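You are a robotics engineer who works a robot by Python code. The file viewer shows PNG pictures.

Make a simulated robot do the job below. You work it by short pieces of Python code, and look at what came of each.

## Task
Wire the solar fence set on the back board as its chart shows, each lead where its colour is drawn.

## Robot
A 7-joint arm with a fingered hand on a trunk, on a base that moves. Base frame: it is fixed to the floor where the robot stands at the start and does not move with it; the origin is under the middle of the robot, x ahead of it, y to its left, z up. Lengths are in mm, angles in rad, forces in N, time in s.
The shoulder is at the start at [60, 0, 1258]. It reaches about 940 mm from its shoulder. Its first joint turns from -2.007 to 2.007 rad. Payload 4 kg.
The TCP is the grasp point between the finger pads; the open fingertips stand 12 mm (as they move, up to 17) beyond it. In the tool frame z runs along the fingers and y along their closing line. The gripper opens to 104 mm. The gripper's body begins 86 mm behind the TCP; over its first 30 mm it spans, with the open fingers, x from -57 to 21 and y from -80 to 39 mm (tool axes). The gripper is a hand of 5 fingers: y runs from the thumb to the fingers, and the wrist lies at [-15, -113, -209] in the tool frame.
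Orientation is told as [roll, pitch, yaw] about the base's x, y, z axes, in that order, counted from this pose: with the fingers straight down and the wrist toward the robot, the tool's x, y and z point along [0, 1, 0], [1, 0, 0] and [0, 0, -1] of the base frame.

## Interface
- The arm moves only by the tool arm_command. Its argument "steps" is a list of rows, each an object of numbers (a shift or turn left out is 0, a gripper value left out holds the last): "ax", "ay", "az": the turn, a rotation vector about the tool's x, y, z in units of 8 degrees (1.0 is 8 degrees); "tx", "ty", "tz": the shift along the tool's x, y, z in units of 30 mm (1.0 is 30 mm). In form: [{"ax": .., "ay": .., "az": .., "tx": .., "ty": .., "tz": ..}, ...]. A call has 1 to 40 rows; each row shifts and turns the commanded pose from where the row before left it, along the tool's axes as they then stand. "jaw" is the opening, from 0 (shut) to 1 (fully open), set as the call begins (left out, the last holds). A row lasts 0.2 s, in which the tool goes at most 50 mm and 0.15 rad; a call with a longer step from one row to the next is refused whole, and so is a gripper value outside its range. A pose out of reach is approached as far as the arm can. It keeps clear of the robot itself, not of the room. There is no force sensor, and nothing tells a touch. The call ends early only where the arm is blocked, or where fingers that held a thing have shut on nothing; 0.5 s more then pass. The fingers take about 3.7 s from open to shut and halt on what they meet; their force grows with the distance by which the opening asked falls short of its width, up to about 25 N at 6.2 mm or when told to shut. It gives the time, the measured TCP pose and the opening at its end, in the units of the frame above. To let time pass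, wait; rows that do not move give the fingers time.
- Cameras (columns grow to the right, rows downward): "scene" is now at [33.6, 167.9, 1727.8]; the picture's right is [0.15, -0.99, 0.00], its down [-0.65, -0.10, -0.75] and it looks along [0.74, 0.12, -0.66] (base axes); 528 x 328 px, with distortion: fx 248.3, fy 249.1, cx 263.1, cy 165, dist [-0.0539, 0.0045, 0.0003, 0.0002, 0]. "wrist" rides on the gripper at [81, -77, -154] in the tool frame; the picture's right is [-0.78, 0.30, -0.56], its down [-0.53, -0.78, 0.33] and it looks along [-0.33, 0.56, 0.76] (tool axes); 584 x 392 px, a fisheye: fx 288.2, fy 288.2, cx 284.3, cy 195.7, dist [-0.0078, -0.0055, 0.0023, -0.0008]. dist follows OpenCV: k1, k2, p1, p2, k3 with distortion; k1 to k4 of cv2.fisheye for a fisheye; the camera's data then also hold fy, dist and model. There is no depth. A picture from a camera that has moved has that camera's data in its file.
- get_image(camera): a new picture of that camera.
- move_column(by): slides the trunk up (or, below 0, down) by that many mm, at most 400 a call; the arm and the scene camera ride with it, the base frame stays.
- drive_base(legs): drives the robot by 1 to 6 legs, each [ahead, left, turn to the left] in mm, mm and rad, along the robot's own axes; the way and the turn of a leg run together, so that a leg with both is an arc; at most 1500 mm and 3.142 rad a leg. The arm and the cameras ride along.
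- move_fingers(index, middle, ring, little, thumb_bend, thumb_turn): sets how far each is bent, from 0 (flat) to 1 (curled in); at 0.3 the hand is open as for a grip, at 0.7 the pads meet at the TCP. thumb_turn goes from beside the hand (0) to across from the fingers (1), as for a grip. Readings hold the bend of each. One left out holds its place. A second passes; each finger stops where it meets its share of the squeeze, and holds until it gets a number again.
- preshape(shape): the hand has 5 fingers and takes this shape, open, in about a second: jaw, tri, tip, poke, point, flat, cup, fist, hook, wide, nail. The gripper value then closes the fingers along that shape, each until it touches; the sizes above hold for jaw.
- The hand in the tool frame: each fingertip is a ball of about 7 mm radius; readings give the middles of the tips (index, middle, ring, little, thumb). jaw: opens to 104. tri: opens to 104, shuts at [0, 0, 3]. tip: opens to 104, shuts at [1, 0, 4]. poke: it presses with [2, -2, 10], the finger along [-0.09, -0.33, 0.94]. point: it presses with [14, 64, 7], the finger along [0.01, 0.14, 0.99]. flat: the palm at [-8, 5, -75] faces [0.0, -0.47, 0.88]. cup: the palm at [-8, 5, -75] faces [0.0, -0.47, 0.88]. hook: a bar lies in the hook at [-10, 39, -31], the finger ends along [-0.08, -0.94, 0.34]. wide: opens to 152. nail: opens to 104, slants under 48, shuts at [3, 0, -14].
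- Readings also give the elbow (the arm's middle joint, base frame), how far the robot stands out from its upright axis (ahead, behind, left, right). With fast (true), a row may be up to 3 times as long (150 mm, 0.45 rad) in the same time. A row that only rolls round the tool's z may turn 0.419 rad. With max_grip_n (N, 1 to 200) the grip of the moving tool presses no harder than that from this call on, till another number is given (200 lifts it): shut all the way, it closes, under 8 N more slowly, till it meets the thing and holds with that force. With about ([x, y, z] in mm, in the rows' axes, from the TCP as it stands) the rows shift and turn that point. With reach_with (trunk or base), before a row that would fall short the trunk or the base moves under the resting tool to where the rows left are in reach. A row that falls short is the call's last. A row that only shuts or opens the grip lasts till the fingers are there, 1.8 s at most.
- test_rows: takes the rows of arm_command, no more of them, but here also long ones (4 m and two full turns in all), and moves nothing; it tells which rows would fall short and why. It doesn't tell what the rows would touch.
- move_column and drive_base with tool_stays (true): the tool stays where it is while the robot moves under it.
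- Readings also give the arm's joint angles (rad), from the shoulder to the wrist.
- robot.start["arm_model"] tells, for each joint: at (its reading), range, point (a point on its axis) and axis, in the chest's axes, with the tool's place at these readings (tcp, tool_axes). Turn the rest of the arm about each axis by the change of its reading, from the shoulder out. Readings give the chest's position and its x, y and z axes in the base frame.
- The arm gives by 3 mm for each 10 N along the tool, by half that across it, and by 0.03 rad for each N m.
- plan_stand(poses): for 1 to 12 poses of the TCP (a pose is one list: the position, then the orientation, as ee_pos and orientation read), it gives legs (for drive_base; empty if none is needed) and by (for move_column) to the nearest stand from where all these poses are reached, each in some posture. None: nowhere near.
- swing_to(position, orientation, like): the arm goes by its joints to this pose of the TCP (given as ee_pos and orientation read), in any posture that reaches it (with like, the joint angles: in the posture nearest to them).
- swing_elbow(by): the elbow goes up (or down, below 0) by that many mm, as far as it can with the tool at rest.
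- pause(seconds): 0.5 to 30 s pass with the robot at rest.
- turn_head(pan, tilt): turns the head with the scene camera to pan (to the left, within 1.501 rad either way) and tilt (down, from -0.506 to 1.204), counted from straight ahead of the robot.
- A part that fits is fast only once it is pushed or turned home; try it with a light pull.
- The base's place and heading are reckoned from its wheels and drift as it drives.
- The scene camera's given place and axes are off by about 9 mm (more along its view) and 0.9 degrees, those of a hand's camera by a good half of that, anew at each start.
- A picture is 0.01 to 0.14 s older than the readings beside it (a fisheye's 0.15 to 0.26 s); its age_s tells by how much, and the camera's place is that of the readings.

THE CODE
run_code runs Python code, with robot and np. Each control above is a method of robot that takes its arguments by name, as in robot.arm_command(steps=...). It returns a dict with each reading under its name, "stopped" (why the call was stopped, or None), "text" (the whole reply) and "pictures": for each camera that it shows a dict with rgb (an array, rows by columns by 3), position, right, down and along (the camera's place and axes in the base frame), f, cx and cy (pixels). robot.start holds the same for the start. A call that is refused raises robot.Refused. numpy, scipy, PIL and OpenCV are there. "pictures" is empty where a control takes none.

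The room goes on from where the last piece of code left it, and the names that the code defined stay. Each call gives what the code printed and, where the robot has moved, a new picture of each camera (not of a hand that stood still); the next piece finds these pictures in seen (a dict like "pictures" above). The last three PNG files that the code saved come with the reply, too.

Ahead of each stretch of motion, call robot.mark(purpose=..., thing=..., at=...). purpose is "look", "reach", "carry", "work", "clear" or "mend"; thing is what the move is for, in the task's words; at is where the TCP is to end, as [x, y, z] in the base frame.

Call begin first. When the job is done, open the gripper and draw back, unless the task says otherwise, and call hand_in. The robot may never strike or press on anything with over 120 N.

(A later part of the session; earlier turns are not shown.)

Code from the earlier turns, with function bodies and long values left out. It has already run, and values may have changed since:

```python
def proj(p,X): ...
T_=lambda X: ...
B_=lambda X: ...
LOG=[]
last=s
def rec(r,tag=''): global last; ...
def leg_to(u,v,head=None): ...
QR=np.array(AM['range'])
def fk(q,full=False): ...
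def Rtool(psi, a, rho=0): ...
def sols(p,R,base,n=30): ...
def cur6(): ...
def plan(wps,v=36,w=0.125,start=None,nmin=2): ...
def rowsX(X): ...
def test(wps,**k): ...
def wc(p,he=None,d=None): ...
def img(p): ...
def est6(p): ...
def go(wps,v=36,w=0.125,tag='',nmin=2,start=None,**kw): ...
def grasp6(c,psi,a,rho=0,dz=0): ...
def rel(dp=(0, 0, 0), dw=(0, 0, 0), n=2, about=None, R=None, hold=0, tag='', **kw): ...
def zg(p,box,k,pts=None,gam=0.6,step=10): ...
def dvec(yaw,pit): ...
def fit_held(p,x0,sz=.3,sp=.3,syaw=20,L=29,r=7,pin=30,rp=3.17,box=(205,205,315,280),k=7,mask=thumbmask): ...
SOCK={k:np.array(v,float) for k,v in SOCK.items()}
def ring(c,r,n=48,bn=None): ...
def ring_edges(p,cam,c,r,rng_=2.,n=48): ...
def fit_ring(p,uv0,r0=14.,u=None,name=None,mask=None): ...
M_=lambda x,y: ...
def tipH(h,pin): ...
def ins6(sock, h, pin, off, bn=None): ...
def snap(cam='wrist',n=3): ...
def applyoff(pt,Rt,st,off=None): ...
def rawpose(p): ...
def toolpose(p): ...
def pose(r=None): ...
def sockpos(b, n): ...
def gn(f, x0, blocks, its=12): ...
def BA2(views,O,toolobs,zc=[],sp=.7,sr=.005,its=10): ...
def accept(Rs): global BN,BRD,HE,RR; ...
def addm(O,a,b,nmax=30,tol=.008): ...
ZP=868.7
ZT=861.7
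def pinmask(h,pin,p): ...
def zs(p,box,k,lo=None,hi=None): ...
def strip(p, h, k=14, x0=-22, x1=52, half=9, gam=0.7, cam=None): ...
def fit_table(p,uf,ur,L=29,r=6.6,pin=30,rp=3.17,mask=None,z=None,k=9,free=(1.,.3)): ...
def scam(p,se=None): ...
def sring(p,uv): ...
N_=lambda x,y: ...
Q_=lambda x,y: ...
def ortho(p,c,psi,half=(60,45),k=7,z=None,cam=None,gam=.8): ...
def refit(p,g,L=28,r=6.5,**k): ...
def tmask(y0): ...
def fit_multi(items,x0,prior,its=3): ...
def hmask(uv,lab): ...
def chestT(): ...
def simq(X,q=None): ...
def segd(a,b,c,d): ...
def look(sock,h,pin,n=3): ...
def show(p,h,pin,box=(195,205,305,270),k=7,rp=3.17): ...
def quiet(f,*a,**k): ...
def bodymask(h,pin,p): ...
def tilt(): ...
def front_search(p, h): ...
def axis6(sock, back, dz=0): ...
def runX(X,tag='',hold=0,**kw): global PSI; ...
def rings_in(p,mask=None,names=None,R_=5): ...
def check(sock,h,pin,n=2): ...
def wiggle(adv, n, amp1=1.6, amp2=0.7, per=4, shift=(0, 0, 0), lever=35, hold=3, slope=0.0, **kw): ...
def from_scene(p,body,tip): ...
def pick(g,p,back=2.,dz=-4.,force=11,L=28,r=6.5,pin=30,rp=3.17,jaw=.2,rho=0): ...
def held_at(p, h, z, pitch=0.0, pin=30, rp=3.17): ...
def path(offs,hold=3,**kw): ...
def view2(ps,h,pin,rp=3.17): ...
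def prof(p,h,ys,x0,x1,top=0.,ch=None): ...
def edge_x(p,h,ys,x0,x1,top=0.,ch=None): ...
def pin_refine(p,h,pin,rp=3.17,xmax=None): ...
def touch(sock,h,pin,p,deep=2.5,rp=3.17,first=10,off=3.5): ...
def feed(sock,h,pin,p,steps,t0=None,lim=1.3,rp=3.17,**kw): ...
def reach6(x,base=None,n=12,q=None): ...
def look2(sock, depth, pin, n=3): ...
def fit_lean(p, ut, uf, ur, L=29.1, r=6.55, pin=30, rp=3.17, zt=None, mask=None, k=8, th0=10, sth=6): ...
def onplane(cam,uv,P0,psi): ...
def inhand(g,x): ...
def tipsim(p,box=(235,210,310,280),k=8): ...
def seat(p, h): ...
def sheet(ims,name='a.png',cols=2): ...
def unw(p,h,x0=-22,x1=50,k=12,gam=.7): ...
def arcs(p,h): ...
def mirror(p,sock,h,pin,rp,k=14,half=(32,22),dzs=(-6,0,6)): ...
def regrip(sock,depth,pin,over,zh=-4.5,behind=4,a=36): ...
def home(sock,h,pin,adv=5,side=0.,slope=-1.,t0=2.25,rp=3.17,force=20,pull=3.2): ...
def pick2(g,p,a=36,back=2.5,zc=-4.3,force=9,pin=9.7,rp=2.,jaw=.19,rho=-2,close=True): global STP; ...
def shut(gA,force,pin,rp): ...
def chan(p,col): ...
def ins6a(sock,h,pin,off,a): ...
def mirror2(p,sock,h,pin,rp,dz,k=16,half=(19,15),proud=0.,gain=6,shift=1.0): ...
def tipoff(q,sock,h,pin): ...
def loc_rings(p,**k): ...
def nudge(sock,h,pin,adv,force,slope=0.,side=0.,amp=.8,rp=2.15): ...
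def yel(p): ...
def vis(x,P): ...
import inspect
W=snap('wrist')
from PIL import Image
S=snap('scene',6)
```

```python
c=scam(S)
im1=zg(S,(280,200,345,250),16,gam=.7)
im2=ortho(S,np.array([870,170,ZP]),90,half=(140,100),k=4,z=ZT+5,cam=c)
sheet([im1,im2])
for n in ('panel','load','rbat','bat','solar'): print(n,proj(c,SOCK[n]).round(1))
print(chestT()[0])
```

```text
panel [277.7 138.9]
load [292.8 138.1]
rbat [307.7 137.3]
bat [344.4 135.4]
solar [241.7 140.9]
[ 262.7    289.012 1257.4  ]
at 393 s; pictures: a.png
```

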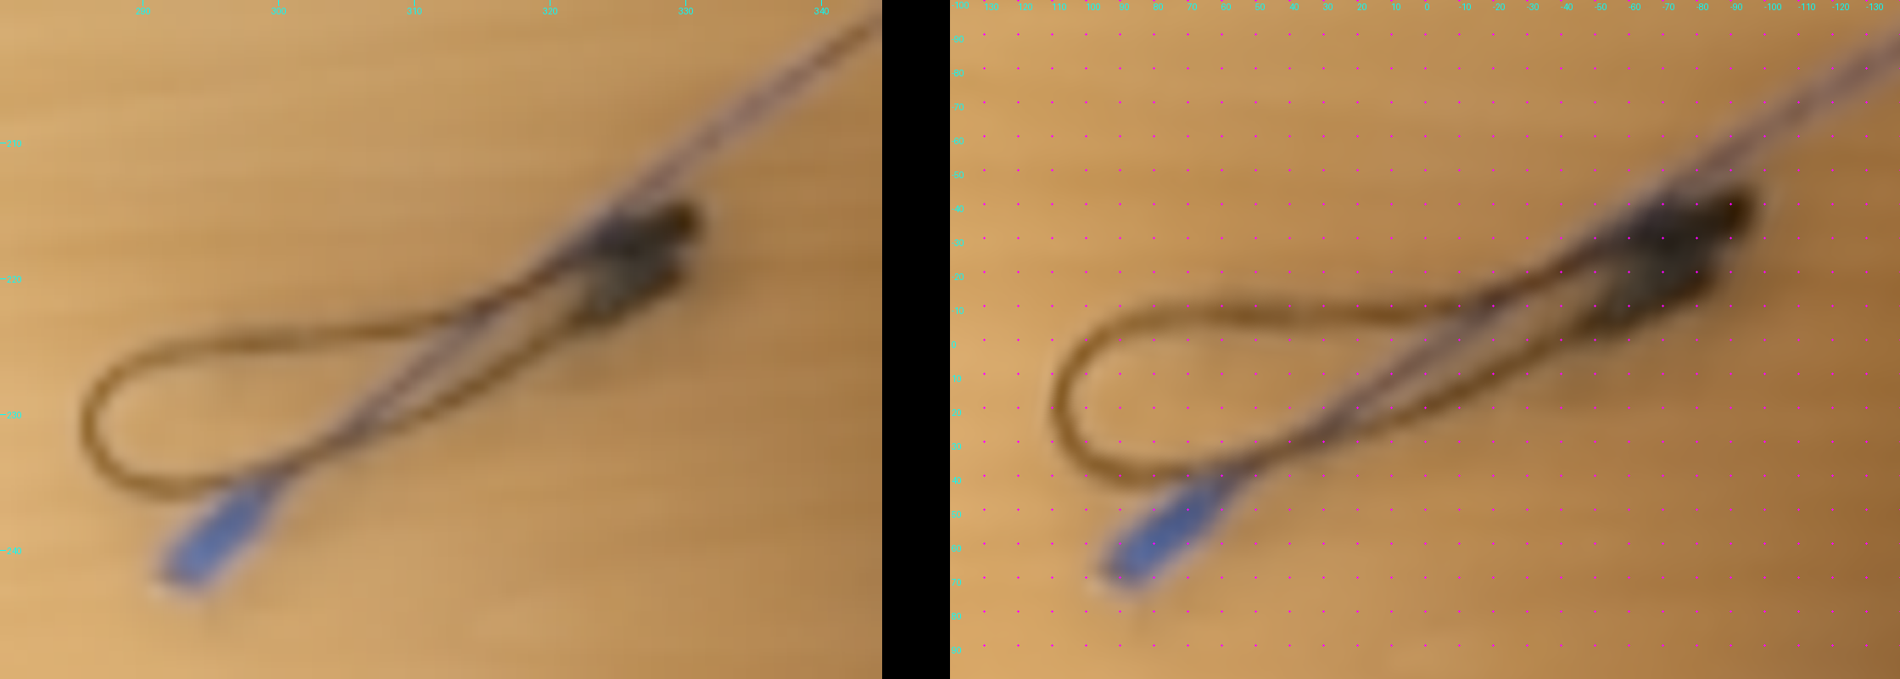

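```python
k1=np.r_[903,90,ZP,-72,0];k2=np.r_[883,104,ZP,-65,0]
cp,cR=chestT()
def allsol(x,n=25,base=None):
    cp,cR=chestT()
    if base is not None: cp=np.array(base,float)
    out=sols(cR.T@(x[:3]-cp),cR.T@Rtool(*x[3:]),np.zeros(3),n)
    for o in out:
        P=fk(o,True)[2]@cR.T+cp;print('  ',o.round(2),'margin',np.minimum(o-QR[:,0],QR[:,1]-o).min().round(2),'elbow',P[3].round())
    return out
hov=grasp6(k2[:3]+8*dvec(k2[3]+90,0)-2*dvec(k2[3],0),k2[3],28,dz=40)
print(hov);o1=allsol(hov)
for s in('bat','rbat','load'):
    print(s);allsol(axis6(s,25))
t=test([[640,-80,1130,-40,32,-10],hov+[-30,0,70,0,0,0],hov])
X=plan([[640,-80,1130,-40,32,-10],hov+[-30,0,70,0,0,0],hov]);print(simq(X))
```

```text
[888.213 111.041 911.732 -65.     28.      0.   ]
   [ 0.3   1.53  0.68  0.8   1.81 -1.65  0.11] margin 0.36 elbow [ 656.  184. 1273.]
   [-0.37  1.86 -1.57  0.8  -2.14 -1.52 -0.62] margin 0.49 elbow [ 635.  409. 1158.]
   [-0.35  1.72 -1.24  0.8   0.65  1.41  2.62] margin 0.38 elbow [ 648.  405. 1207.]
bat
   [ 0.63  1.13  0.88  0.98  1.45 -0.99 -0.87] margin 0.95 elbow [ 578.  102. 1406.]
   [-0.15  1.17 -0.97  0.98  0.46  0.55  1.43] margin 0.95 elbow [ 640.  335. 1395.]
   [-0.24  1.45 -1.56  0.98 -1.87 -0.77 -2.02] margin 0.95 elbow [ 659.  370. 1301.]
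rbat
   [-0.5   1.22 -1.17  1.09  0.52  0.66  1.62] margin 1.05 elbow [ 611.  444. 1377.]
   [-0.54  1.5  -1.65  1.09 -1.96 -0.87 -1.79] margin 0.91 elbow [ 621.  468. 1283.]
   [ 0.38  1.05  0.78  1.09  1.51 -1.12 -0.64] margin 0.89 elbow [ 604.  175. 1432.]
load
   [-0.6   1.25 -1.22  1.07  0.51  0.74  1.72] margin 1.04 elbow [ 597.  475. 1367.]
   [ 0.26  1.05  0.75  1.07  1.54 -1.19 -0.58] margin 0.82 elbow [ 615.  209. 1432.]
   [-0.63  1.52 -1.69  1.07 -1.99 -0.94 -1.67] margin 0.87 elbow [ 605.  494. 1274.]
22 rows: every row is in reach
fingertips at the last pose, as now bent (base frame): [[668.0, 571.0, 906.0], [652.0, 607.0, 947.0], [639.0, 619.0, 946.0], [627.0, 627.0, 947.0], [687.0, 603.0, 907.0]]
(array([-0.107,  1.464, -0.381,  0.798,  2.862, -1.351, -0.171]), array([ 321.907,  288.389, 1257.582]), array([ 667.996,  324.68 , 1294.957]), array([ 943.868,  260.016, 1089.451]))
at 393 s; pictures: scene, wrist
```

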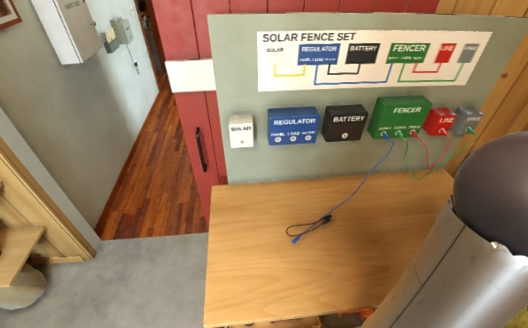

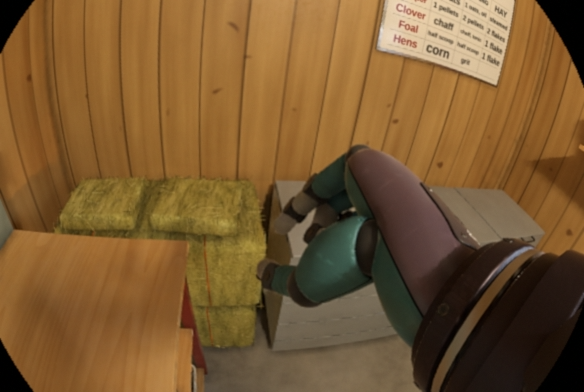

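```python
robot.mark(purpose='reach',thing='black lead, first plug',at=B_(grasp6(k2[:3],k2[3],28)[:3]).round().tolist())
hov=grasp6(k2[:3]+6*dvec(k2[3]+90,0)-8*dvec(k2[3],0),k2[3],28,dz=40)
go([[640,-80,1130,-40,32,-10],hov+[-30,0,70,0,0,0],hov],hold=3,jaw=.2)
W=snap('wrist',5);S=snap('scene',2);COL='k'
Image.fromarray(img(W).clip(0,255).astype(np.uint8)).resize((1168,784),Image.LANCZOS).save('w.png')
uv=proj(wc(W),k2[:3]);print(uv)
bx=(int(uv[0]-75),int(uv[1]-50),int(uv[0]+75),int(uv[1]+60))
sheet([zg(W,bx,7),ortho(W,k2[:3],k2[3],half=(70,45),k=7,z=ZP)])
```

```text
t 398.7 pose [883.5 113.  910.9 -65.2  28.   -0.2] gap 21.1 q [0.044, 1.419, 0.003, 0.84, 2.47, -1.403, -0.016] elbow [ 669.  275. 1312.] chest [ 267.  295. 1259.]
   err [-0.39 -2.61 -0.83 -0.2   0.02 -0.23] tilt 2.3
[263.47  257.445]
at 399 s; pictures: scene, wrist, w.png, a.png
```

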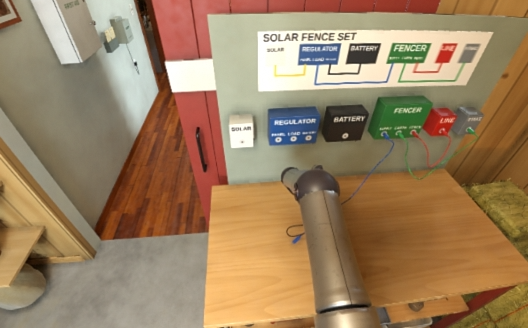

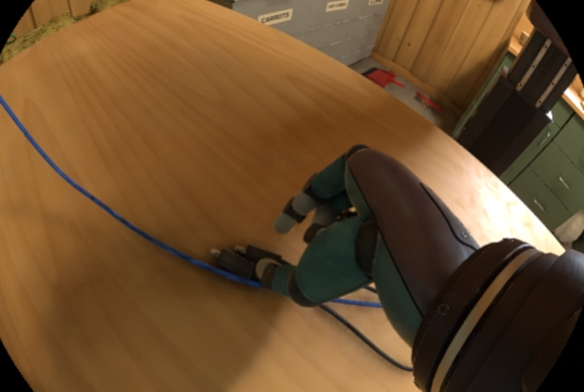

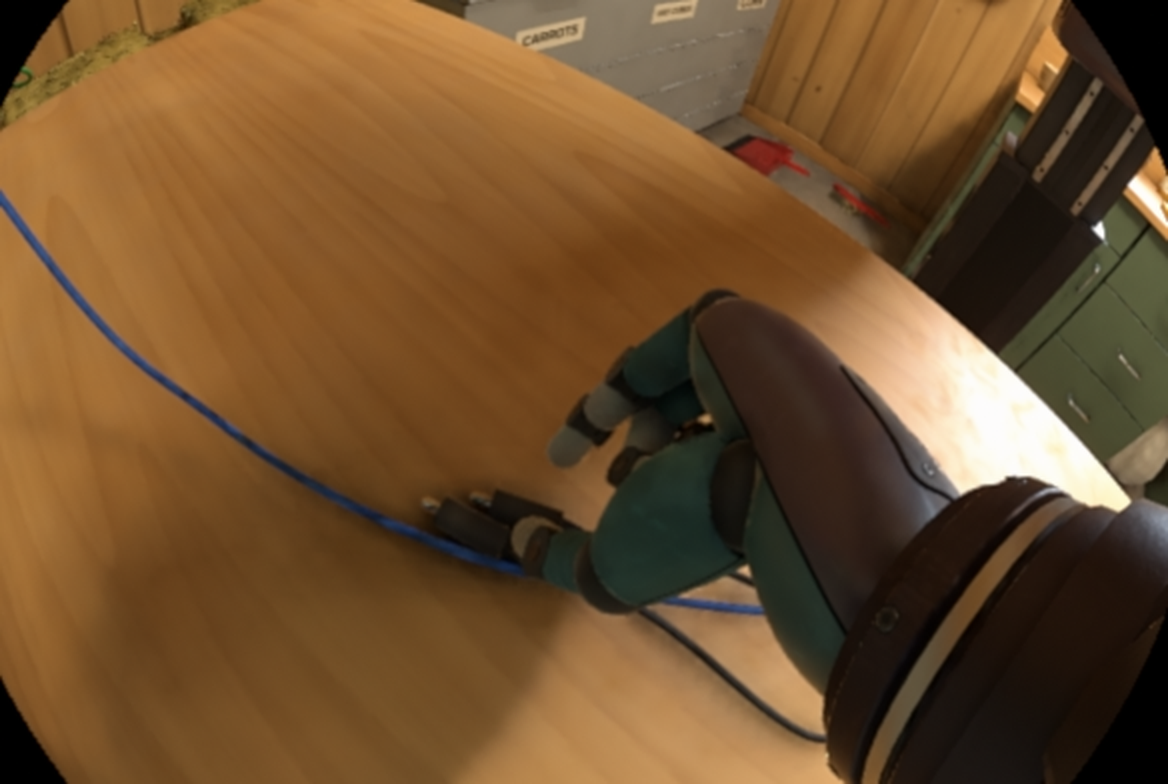

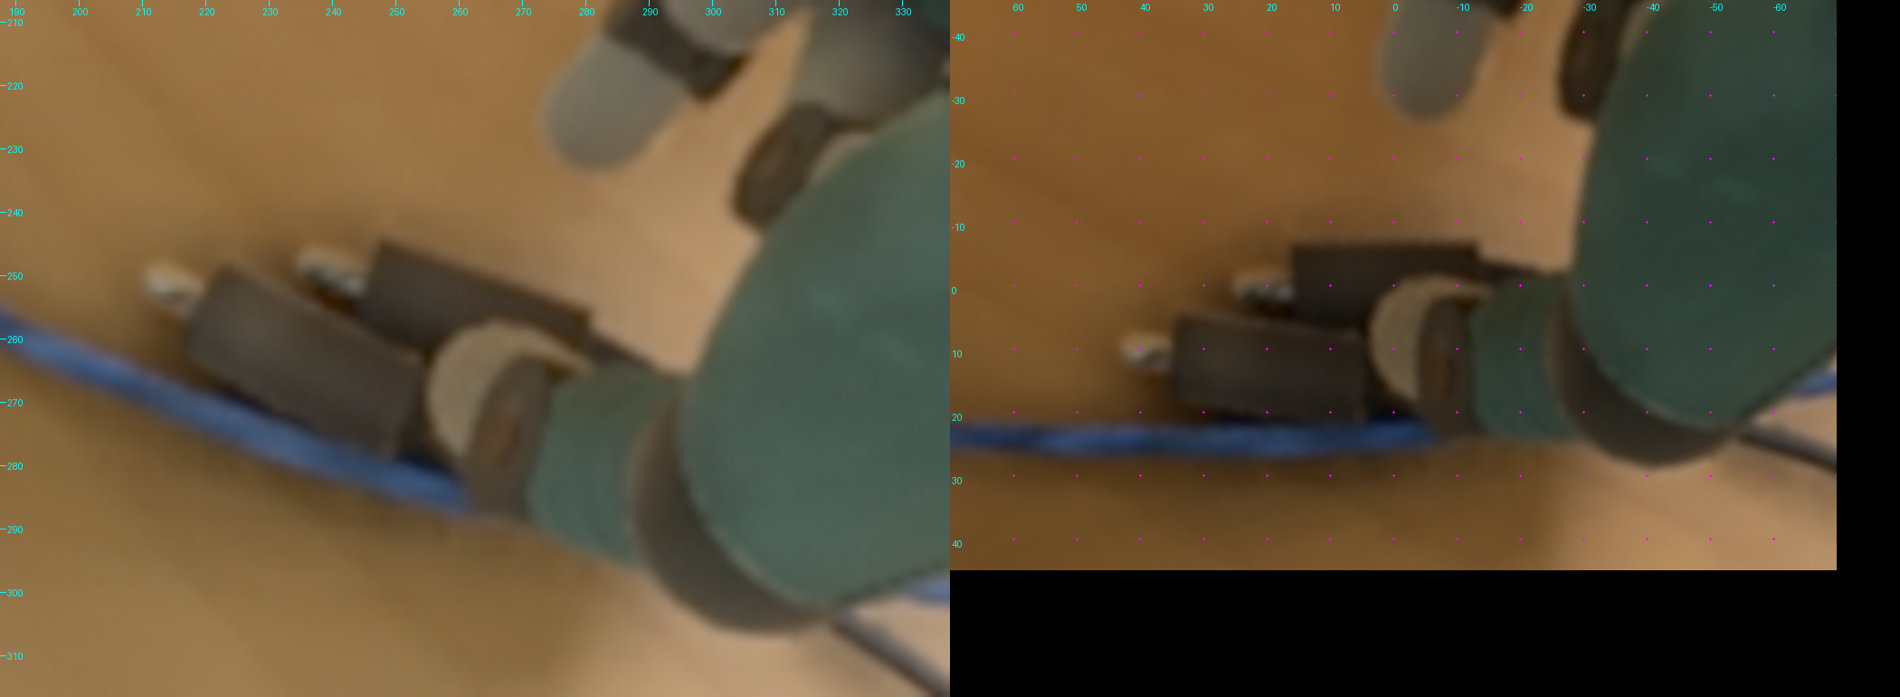

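```python
COL='k'
m2=lambda uv,lab:(uv[:,1]>255+ (uv[:,0]-262).clip(0)*.2)
g2,i2=fit_table(W,(245,252),(280,262),L=29,r=6.55,pin=9.5,rp=2.75,mask=m2,free=(.3,.05))
m1=lambda uv,lab:(uv[:,0]>240)
g1,i1=fit_table(W,(219,256),(252,271),L=29,r=6.55,pin=9.5,rp=2.75,mask=m1,free=(.1,.05))
sheet([i2,i1,zs(W,(205,235,300,295),10,5,110)])
d=dvec(g2[3],0);n=dvec(g2[3]+90,0);print((g1-g2)[:3]@d,(g1-g2)[:3]@n,g1[3]-g2[3])
x=est6(W);print(x,[(x[:3]+Rtool(*x[3:])@np.array(f_)-g2[:3])@np.c_[d,n,[0,0,1]] for f_ in last['fingertips']])
```

```text
plug [883.63 103.17 -64.46  28.95   6.55] from [883.3 103.2 -61.1] rms 0.09 33
plug [903.7   92.47 -65.51  29.     8.09] from [903.4  91.9 -69.1] rms 0.33 36
18.307760525689723 13.496794412452155 -1.0519115496870484
[883.328 112.922 910.488 -65.124  27.924  -0.197] [array([ -7.2  , -13.302,  37.927]), array([-38.836,   8.91 ,  79.235]), array([-56.741,  11.118,  78.892]), array([-70.35 ,  12.28 ,  79.819]), array([-7.493, 22.209, 39.354])]
at 399 s; pictures: a.png
```

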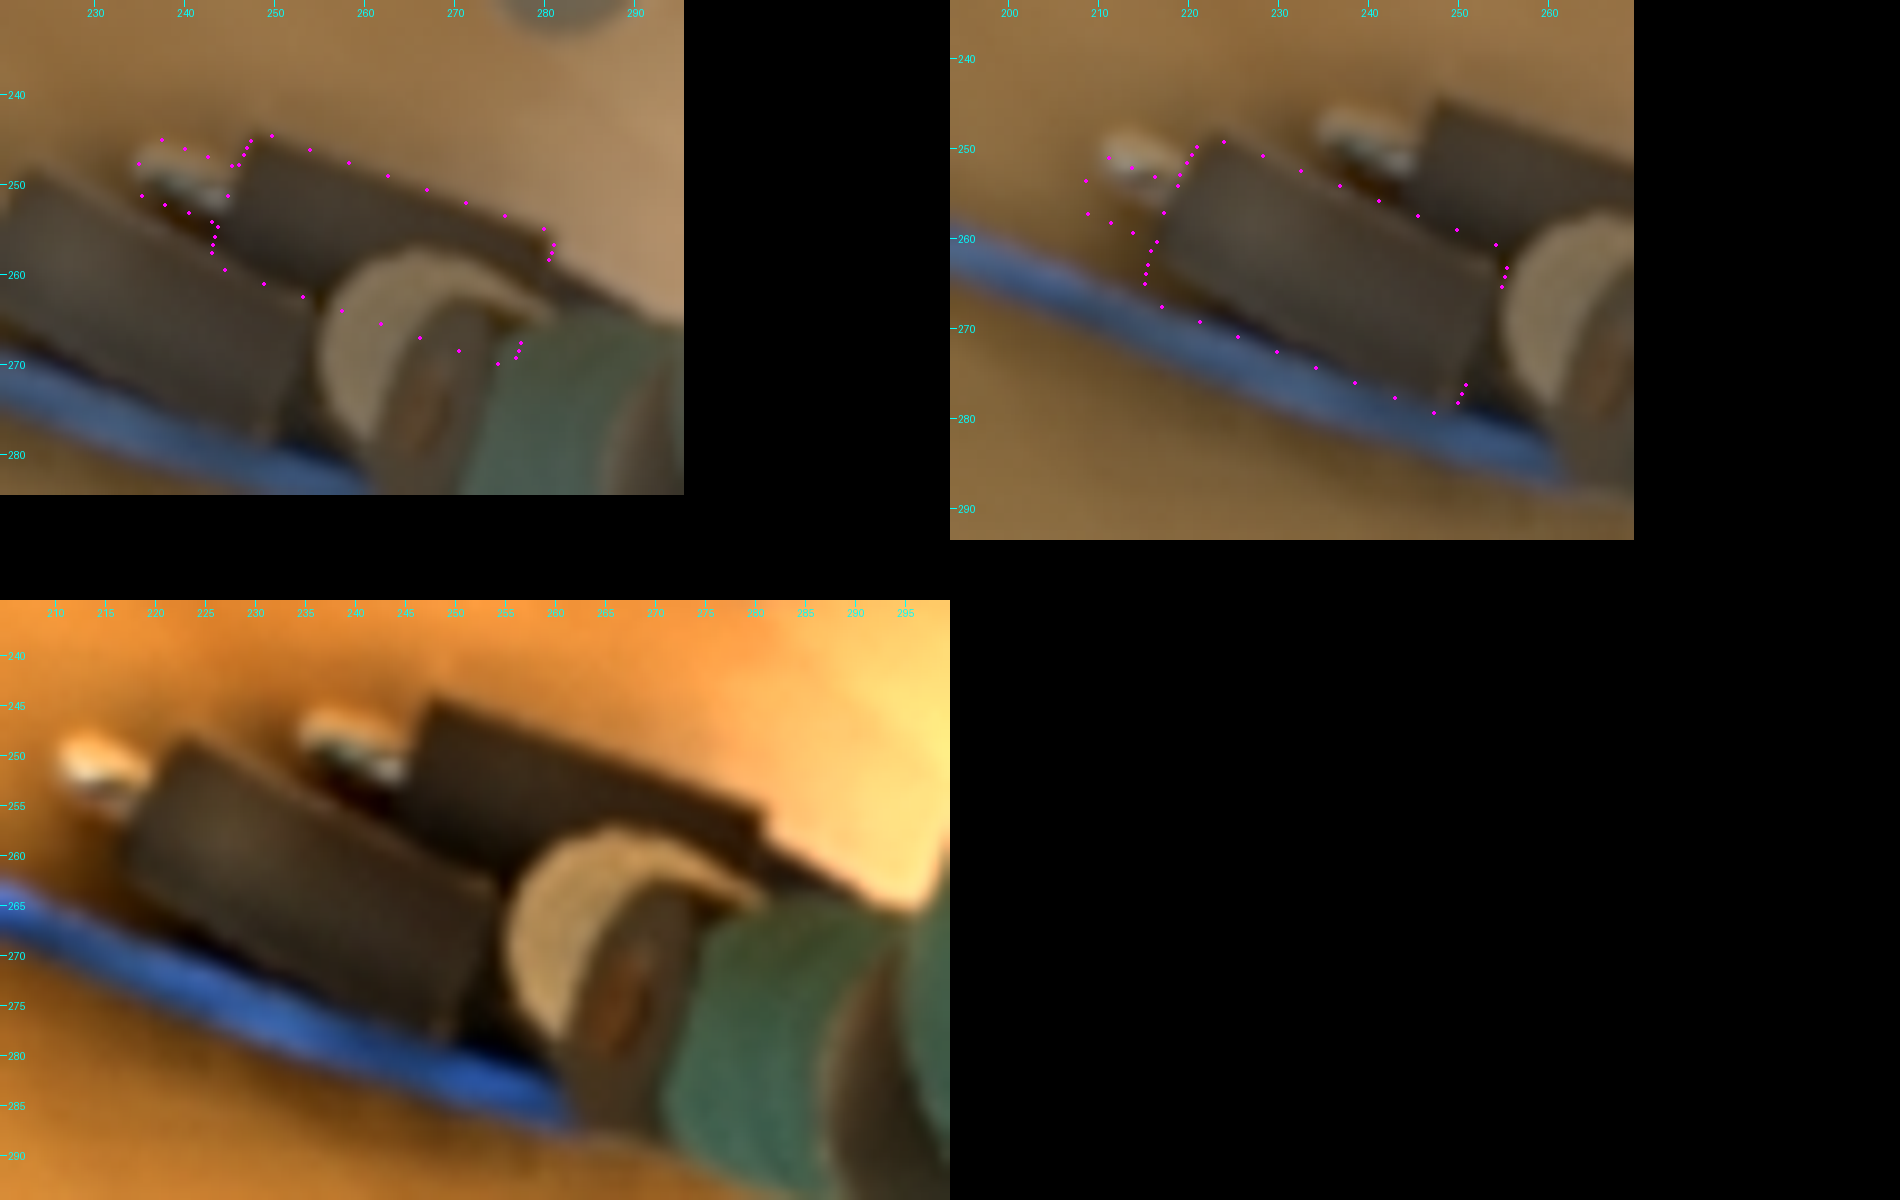

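```python
TH_=np.array(last['fingertips'][4])
def thumb6(xl,z,psi,a=28): return np.r_[g2[:3]+xl[0]*d+xl[1]*n+[0,0,z]-Rtool(psi,a,0)@TH_,psi,a,0]
wps=[thumb6((-24,10),20,-60),thumb6((-24,10),4.5,-58)]
end=thumb6((-21,-19),3.5,-40)
robot.mark(purpose='reach',thing='black lead, first plug: nudge it clear of the other',at=B_(end[:3]).round().tolist())
go(wps,v=10,start=est6(W),hold=1)
Wa=snap('wrist',2)
go([thumb6((-24,-3),3.5,-50),end],v=7,start=wps[-1],hold=2)
W=snap('wrist',4)
sheet([zg(p,(190,205,330,310),6) for p in (Wa,W)])
```

```text
t 400.6 pose [865.3 119.1 875.5 -58.3  28.2  -0.2] gap 21.1 q [0.019, 1.412, -0.005, 0.997, 2.395, -1.241, 0.03] elbow [ 671.  287. 1314.] chest [ 267.  296. 1259.]
   err [-0.83 -1.37 -0.07 -0.26  0.19 -0.17] tilt 2.28
t 402.3 pose [845.3  99.1 874.4 -39.9  27.8  -0.1] gap 19.6 q [-0.007, 1.286, -0.099, 1.339, 2.192, -0.892, 0.024] elbow [ 656.  294. 1357.] chest [ 267.  295. 1258.]
   err [ 0.58 -1.56 -0.17  0.07 -0.15 -0.11] tilt 2.0
at 402 s; pictures: scene, wrist, a.png
```

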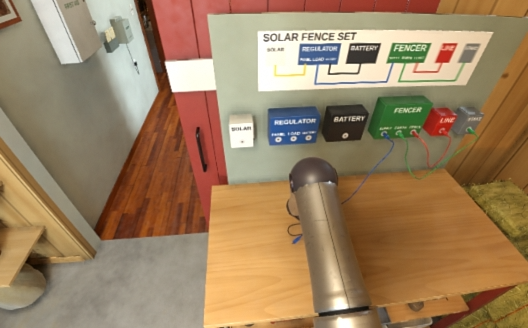

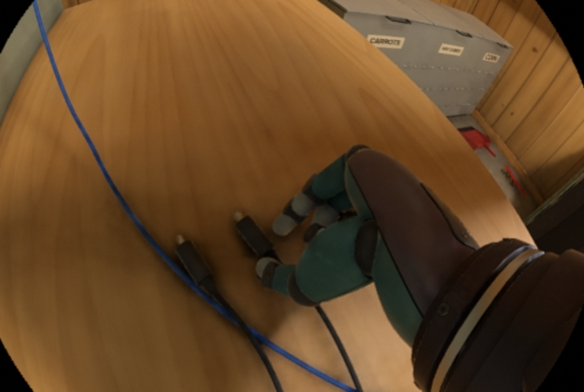

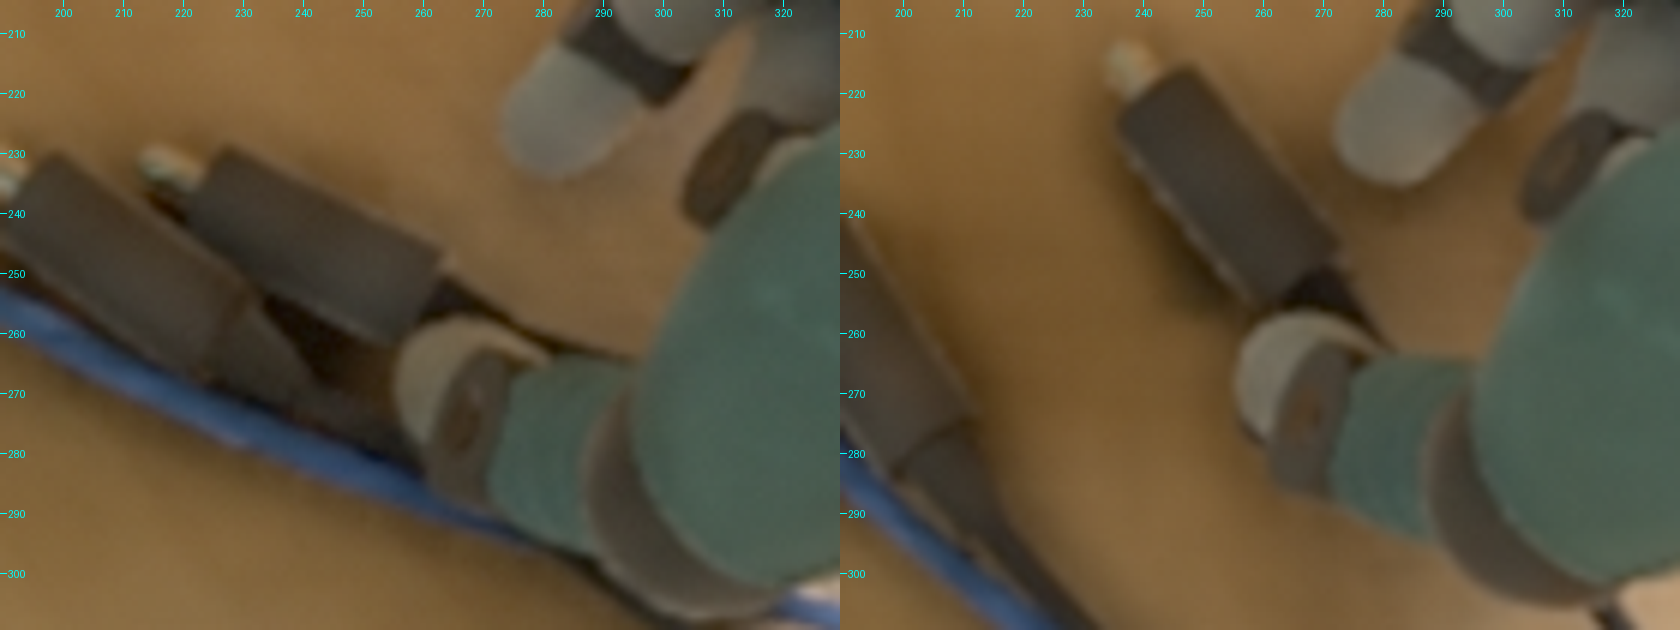

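```python
PIN,RP=9.5,2.75
g,i0=fit_table(W,(242,221),(267,252),L=29,r=6.55,pin=PIN,rp=RP,mask=lambda uv,lab:(uv[:,1]>253)|((uv[:,1]-221)>(uv[:,0]-242)*1.24+6),free=(.3,.03))
print(inhand(g,est6(W)))
c=np.r_[(g[:3]-2.5*dvec(g[3],0))[:2],ZP-2]
STP=grasp6(c,g[3],28,rho=-2)
robot.mark(purpose='reach',thing='black lead, first plug',at=B_(STP[:3]).round().tolist())
x=est6(W);mid=(x+STP)/2;mid[3]=x[3]+.7*(STP[3]-x[3]);mid[:3]=x[:3]+.35*(STP-x)[:3]+3*dvec(g[3]+90,0);mid[2]=x[2]+1
t=test([mid,STP],v=7,start=x)
if 'would fall short' not in t['text']:
    go([mid,STP],v=7,start=x,hold=3,jaw=.2)
Wa=snap('wrist',3);gA,i1=refit(Wa,g,L=29,r=6.55,pin=PIN,rp=RP,mask=tmask(255),free=(.3,.03));hA=inhand(gA,est6(Wa));print('in hand',hA.round(1))
sheet([i0,i1,tipsim(Wa)])
```

```text
plug [856.99  84.82 -73.44  27.44   6.55] from [856.6  85.3 -73. ] rms 0.21 31
[ 18.895  -3.167  -3.458 -33.701   6.867]
7 rows: every row is in reach
fingertips at the last pose, as now bent (base frame): [[649.0, 540.0, 866.0], [638.0, 578.0, 905.0], [627.0, 592.0, 905.0], [617.0, 601.0, 905.0], [671.0, 567.0, 865.0]]
t 404.7 pose [855.   92.6 872.7 -73.7  28.2  -1.5] gap 18.2 q [0.108, 1.52, 0.049, 0.761, 2.47, -1.464, 0.07] elbow [ 673.  251. 1278.] chest [ 266.  296. 1258.]
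   err [-0.48  3.33  2.96 -0.23  0.25  0.45] tilt 1.25
plug [858.65  83.07 -80.33  28.53   6.83] from [857.   84.8 -73.4] rms 0.46 46
in hand [10.3  0.9 -3.1 -6.7  7.6]
404.7 [0.61, 0.93, 0.95, 0.96, 0.63, 1.0] 18.2 [[2.3, -16.8, -3.4], [1.8, 15.8, -3.4]]
at 405 s; pictures: scene, wrist, a.png
```

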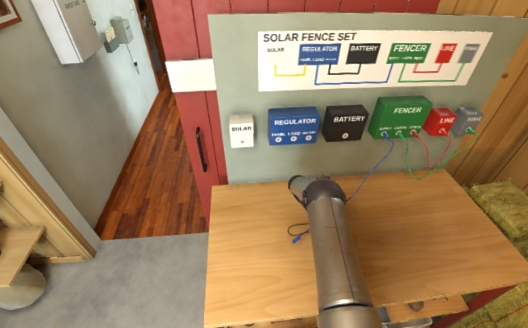

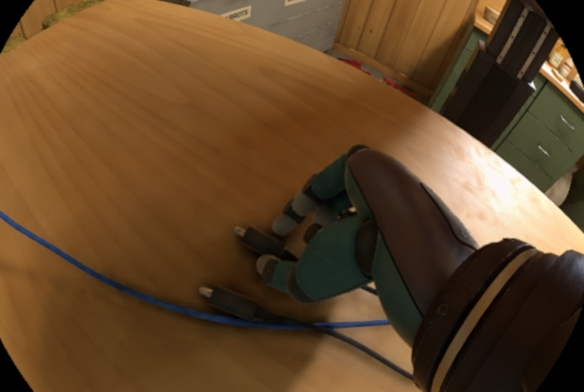

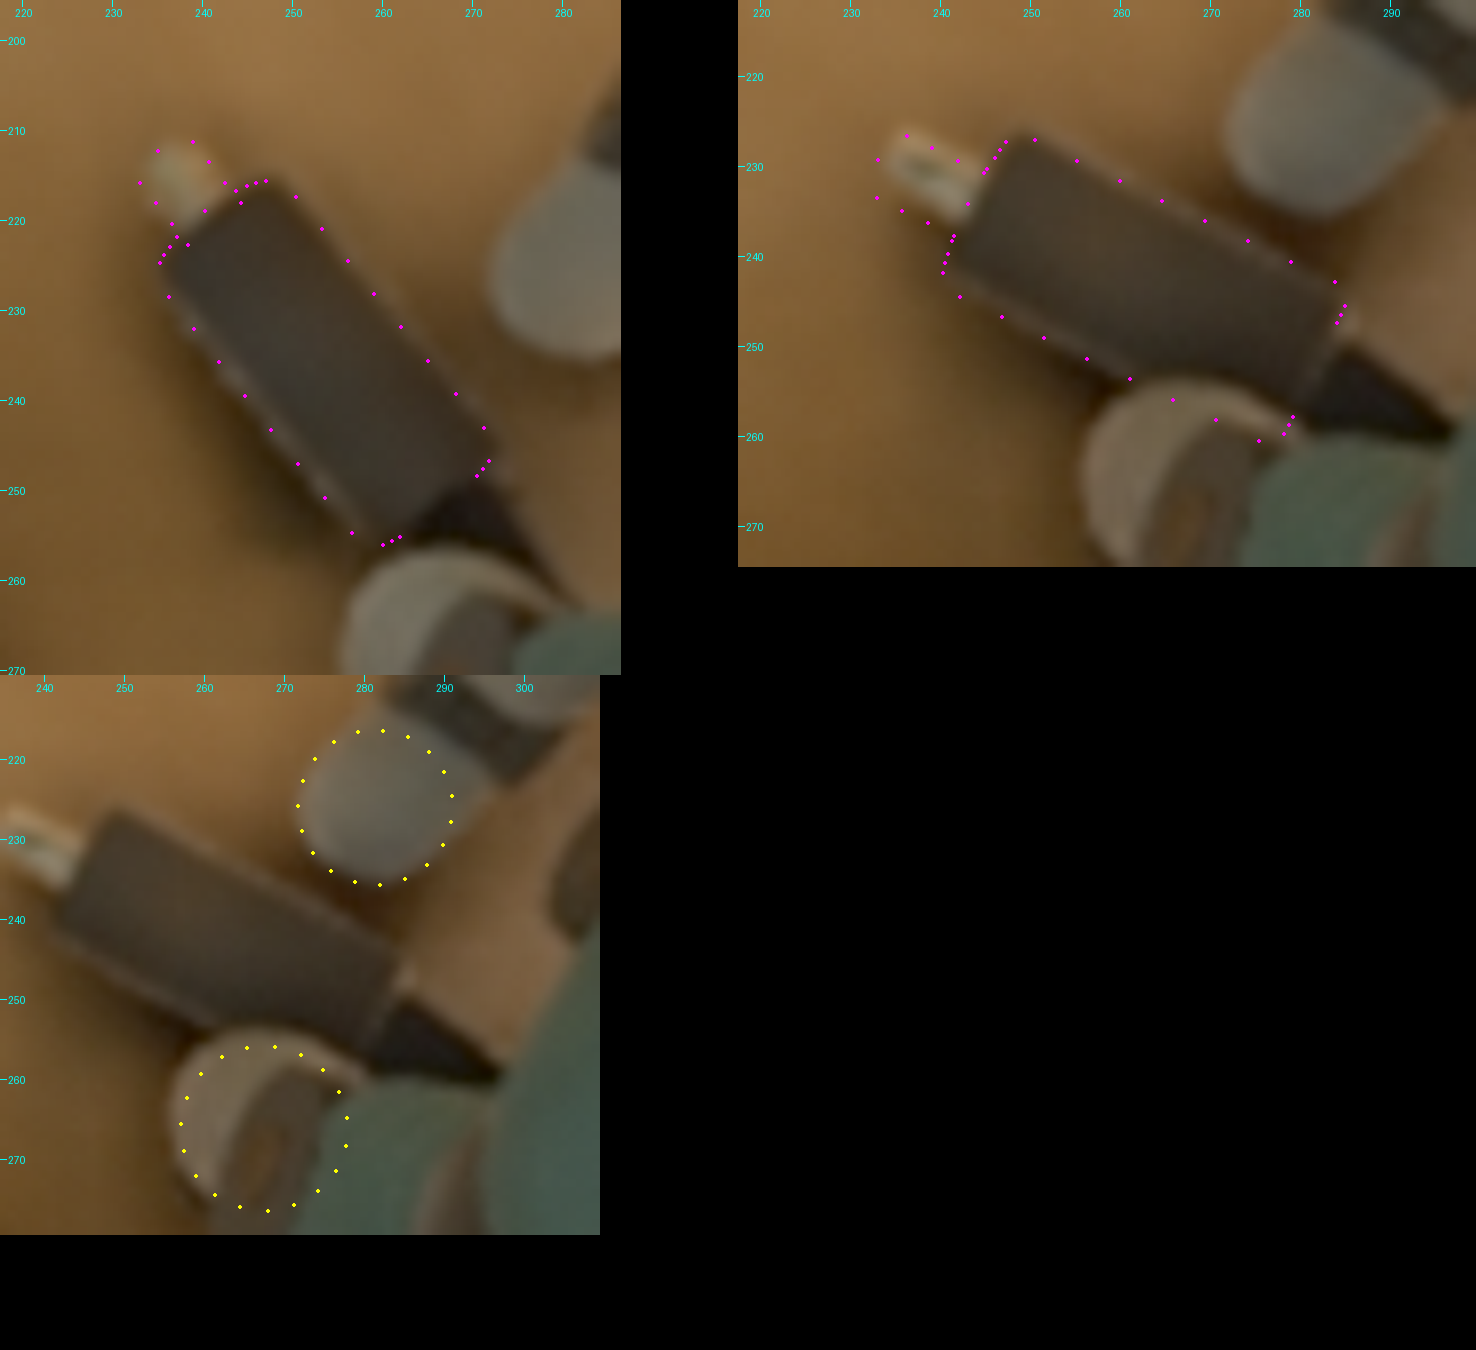

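```python
c=np.r_[(gA[:3]-2.0*dvec(gA[3],0))[:2],ZP-2]
N6=grasp6(c,-78.5,28,rho=-2)
X=np.array([STP,STP+.3*(N6-STP)+[0,0,3.5,0,0,0],N6+[0,0,3.5,0,0,0],N6+[0,0,2.5,0,0,0],N6])
t=robot.test_rows(steps=rowsX(X));print(t['text'])
runX(X,hold=2,jaw=.17);STP=N6
Wa=snap('wrist',3);gA,i1=refit(Wa,gA,L=29,r=6.55,pin=PIN,rp=RP,mask=tmask(252),free=(.3,.03));hA=inhand(gA,est6(Wa));print('in hand',hA.round(1))
if abs(hA[1])<3.5 and abs(hA[3])<9 and 1<hA[0]<8:
    Wb,h=shut(gA,4,PIN,RP)
else: sheet([i1,tipsim(Wa)])
```

```text
every row is in reach
fingertips at the last pose, as now bent (base frame): [[651.0, 541.0, 866.0], [643.0, 579.0, 905.0], [633.0, 594.0, 905.0], [624.0, 604.0, 905.0], [674.0, 564.0, 865.0]]
t 406.0 pose [858.   89.2 873.4 -78.7  28.6  -1.6] gap 18.1 q [0.14, 1.578, 0.113, 0.634, 2.447, -1.567, 0.096] elbow [ 672.  240. 1254.] chest [ 266.  295. 1257.]
   err [ 0.36  2.08  3.66 -0.22  0.65  0.4 ] tilt 1.67
plug [859.12  83.05 -84.3   29.07   6.59] from [858.7  83.1 -80.3] rms 0.39 36
in hand [ 6.4 -0.  -4.  -5.6  7.2]
[859.144  88.828 873.12  -78.768  28.547  -1.316] 1.8625692657108155
held [ 6.53  3.54 -2.66 -3.46  7.31 29.01  6.55] rms 0.21 38 tip [30.3   2.1   0.39]
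seat -3.5 sep 24.9 along -4.0 skew -4.9
407.5 [0.68, 0.97, 0.99, 1.0, 0.65, 1.0] 8.3 [[2.7, -9.6, -2.6], [2.0, 15.3, -2.1]]
at 408 s; pictures: scene, wrist, a.png
```

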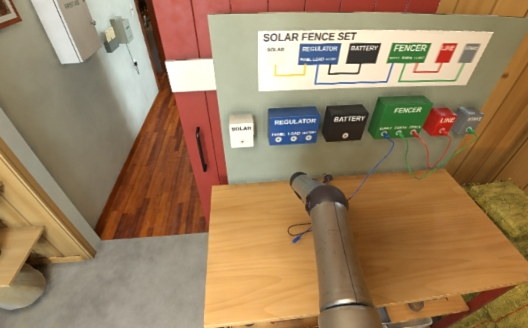

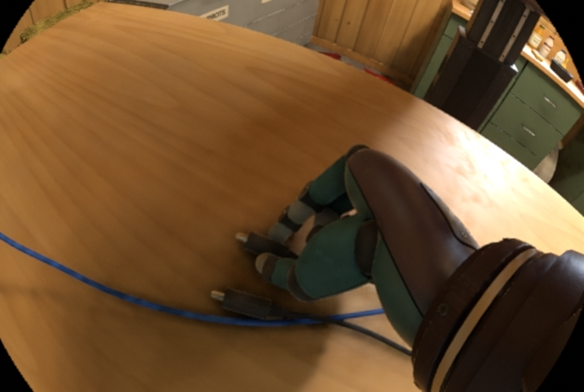

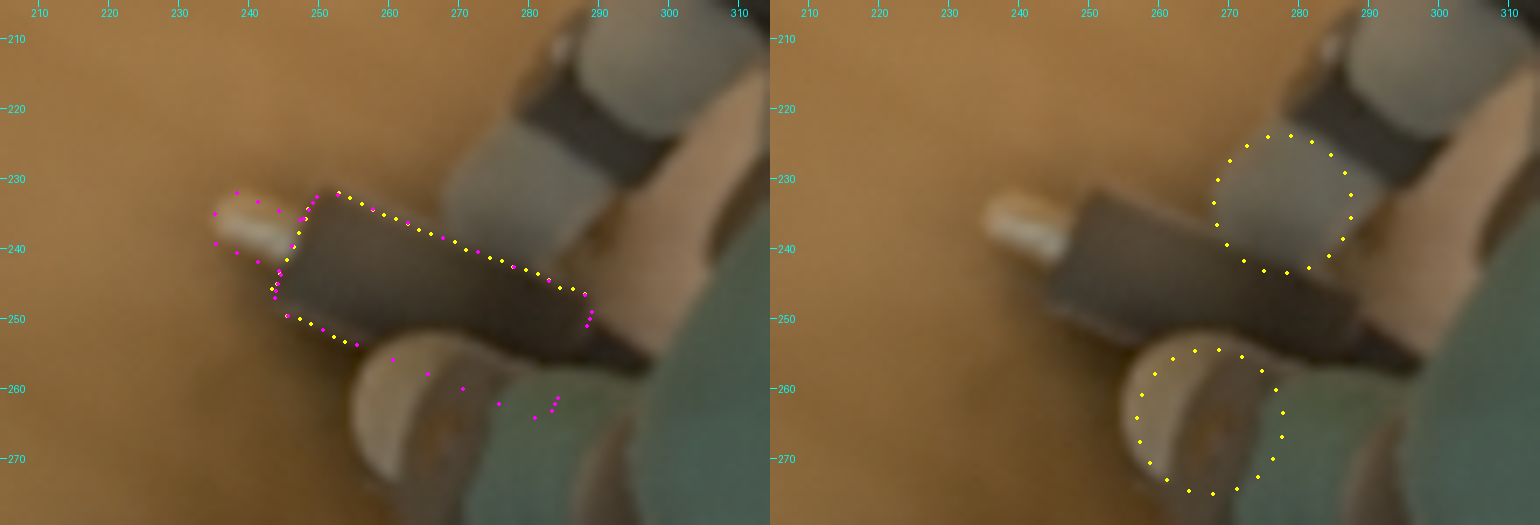

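```python
robot.mark(purpose='carry',thing='black lead, first plug to BATTERY box',at=B_(axis6('bat',25)[:3]).round().tolist())
N6=STP+[0,0,22,2,0,2]
go([N6],v=7,start=STP,hold=0);STP=N6
W1=snap('wrist',2)
quiet(rel,[0,0,0],n=1,hold=2,jaw=0.0,max_grip_n=10)
W2=snap('wrist',3)
ims=[]
for p in (W1,W2):
    hh,im=fit_held(p,h,L=29,r=6.55,pin=PIN,rp=RP,mask=hmask);seat(p,hh);ims+=[im,tipsim(p,(205,205,315,280),7)]
sheet(ims)
```

```text
t 408.9 pose [856.3  88.9 891.8 -76.8  28.4  -0.3] gap 8.3 q [0.148, 1.484, 0.119, 0.77, 2.429, -1.503, 0.112] elbow [ 668.  233. 1288.] chest [ 267.  295. 1257.]
   err [-1.39  1.8   0.06 -0.27  0.42 -0.29] tilt 2.25
held [ 6.21  2.18 -2.67 -1.87  7.33 29.07  6.27] rms 0.23 40 tip [30.    1.4   0.39]
seat -1.1 sep 24.7 along -3.4 skew -4.6
408.9 [0.66, 0.97, 0.99, 1.0, 0.65, 1.0] 8.3 [[3.5, -10.2, -3.6], [2.1, 14.4, -2.3]]
held [ 6.64  2.7  -2.7  -2.29  7.33 28.65  6.17] rms 0.13 39 tip [30.43  1.75  0.36]
seat -2.1 sep 24.0 along -3.6 skew -5.9
409.6 [0.66, 0.98, 1.0, 1.0, 0.66, 1.0] 6.0 [[3.7, -9.5, -2.7], [2.1, 14.4, -2.3]]
at 410 s; pictures: scene, wrist, a.png
```

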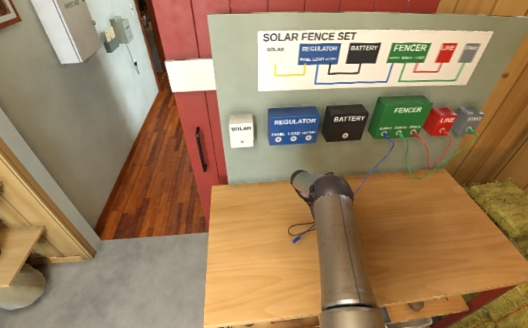

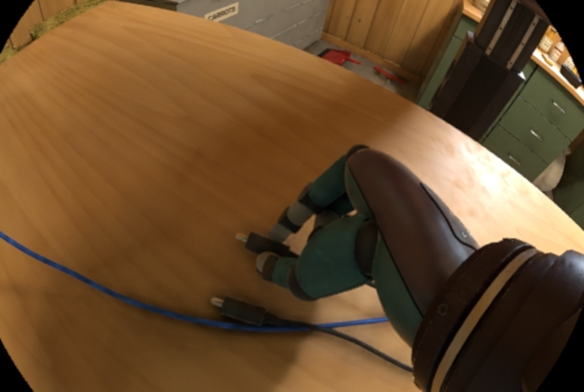

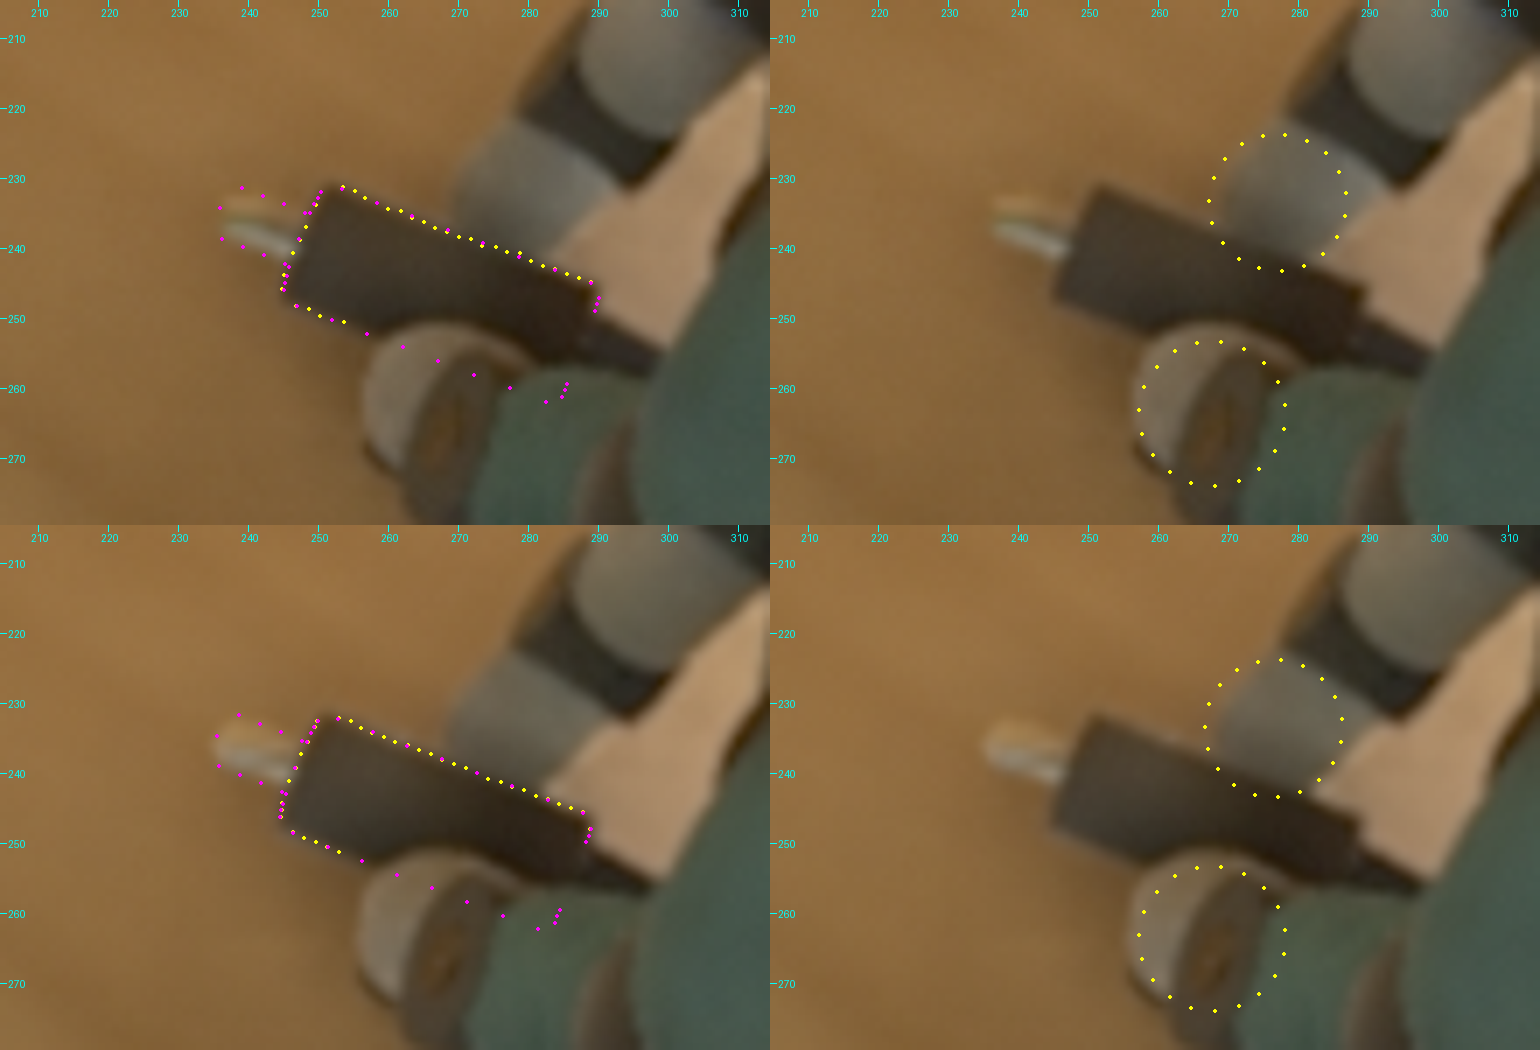

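```python
h=hh.copy()
wps=[[880,135,1060,-35,29,0],[950,165,1210,-5,30,0],[990,170,1258,0,30,0]]
t=test(wps,v=22,w=.1,start=STP)
if 'would fall short' not in t['text']:
    go(wps,v=22,w=.1,start=STP,hold=2);STP=np.array(wps[-1],float)
S=snap('scene',3);W=snap('wrist',3)
hh,im=fit_held(W,h,L=29,r=6.55,pin=PIN,rp=RP,mask=hmask);seat(W,hh)
sheet([im,zg(S,(260,140,400,260),6,gam=.8)])
```

```text
21 rows: every row is in reach
fingertips at the last pose, as now bent (base frame): [[730.0, 692.0, 1253.0], [691.0, 680.0, 1300.0], [675.0, 672.0, 1299.0], [664.0, 667.0, 1298.0], [717.0, 710.0, 1255.0]]
t 414.2 pose [ 987.5  173.1 1255.6   -0.3   30.2   -0.5] gap 6.0 q [0.187, 0.668, 0.314, 1.229, 2.079, -1.035, -0.899] elbow [ 537.  252. 1532.] chest [ 267.  296. 1258.]
   err [-2.48  3.07 -2.4  -0.28  0.19 -0.46] tilt 1.86
held [ 6.19  2.89 -2.72 -4.81  7.38 29.    6.44] rms 0.15 38 tip [29.91  0.89  0.36]
seat -2.7 sep 24.0 along -3.2 skew -8.4
at 414 s; pictures: scene, wrist, a.png
```

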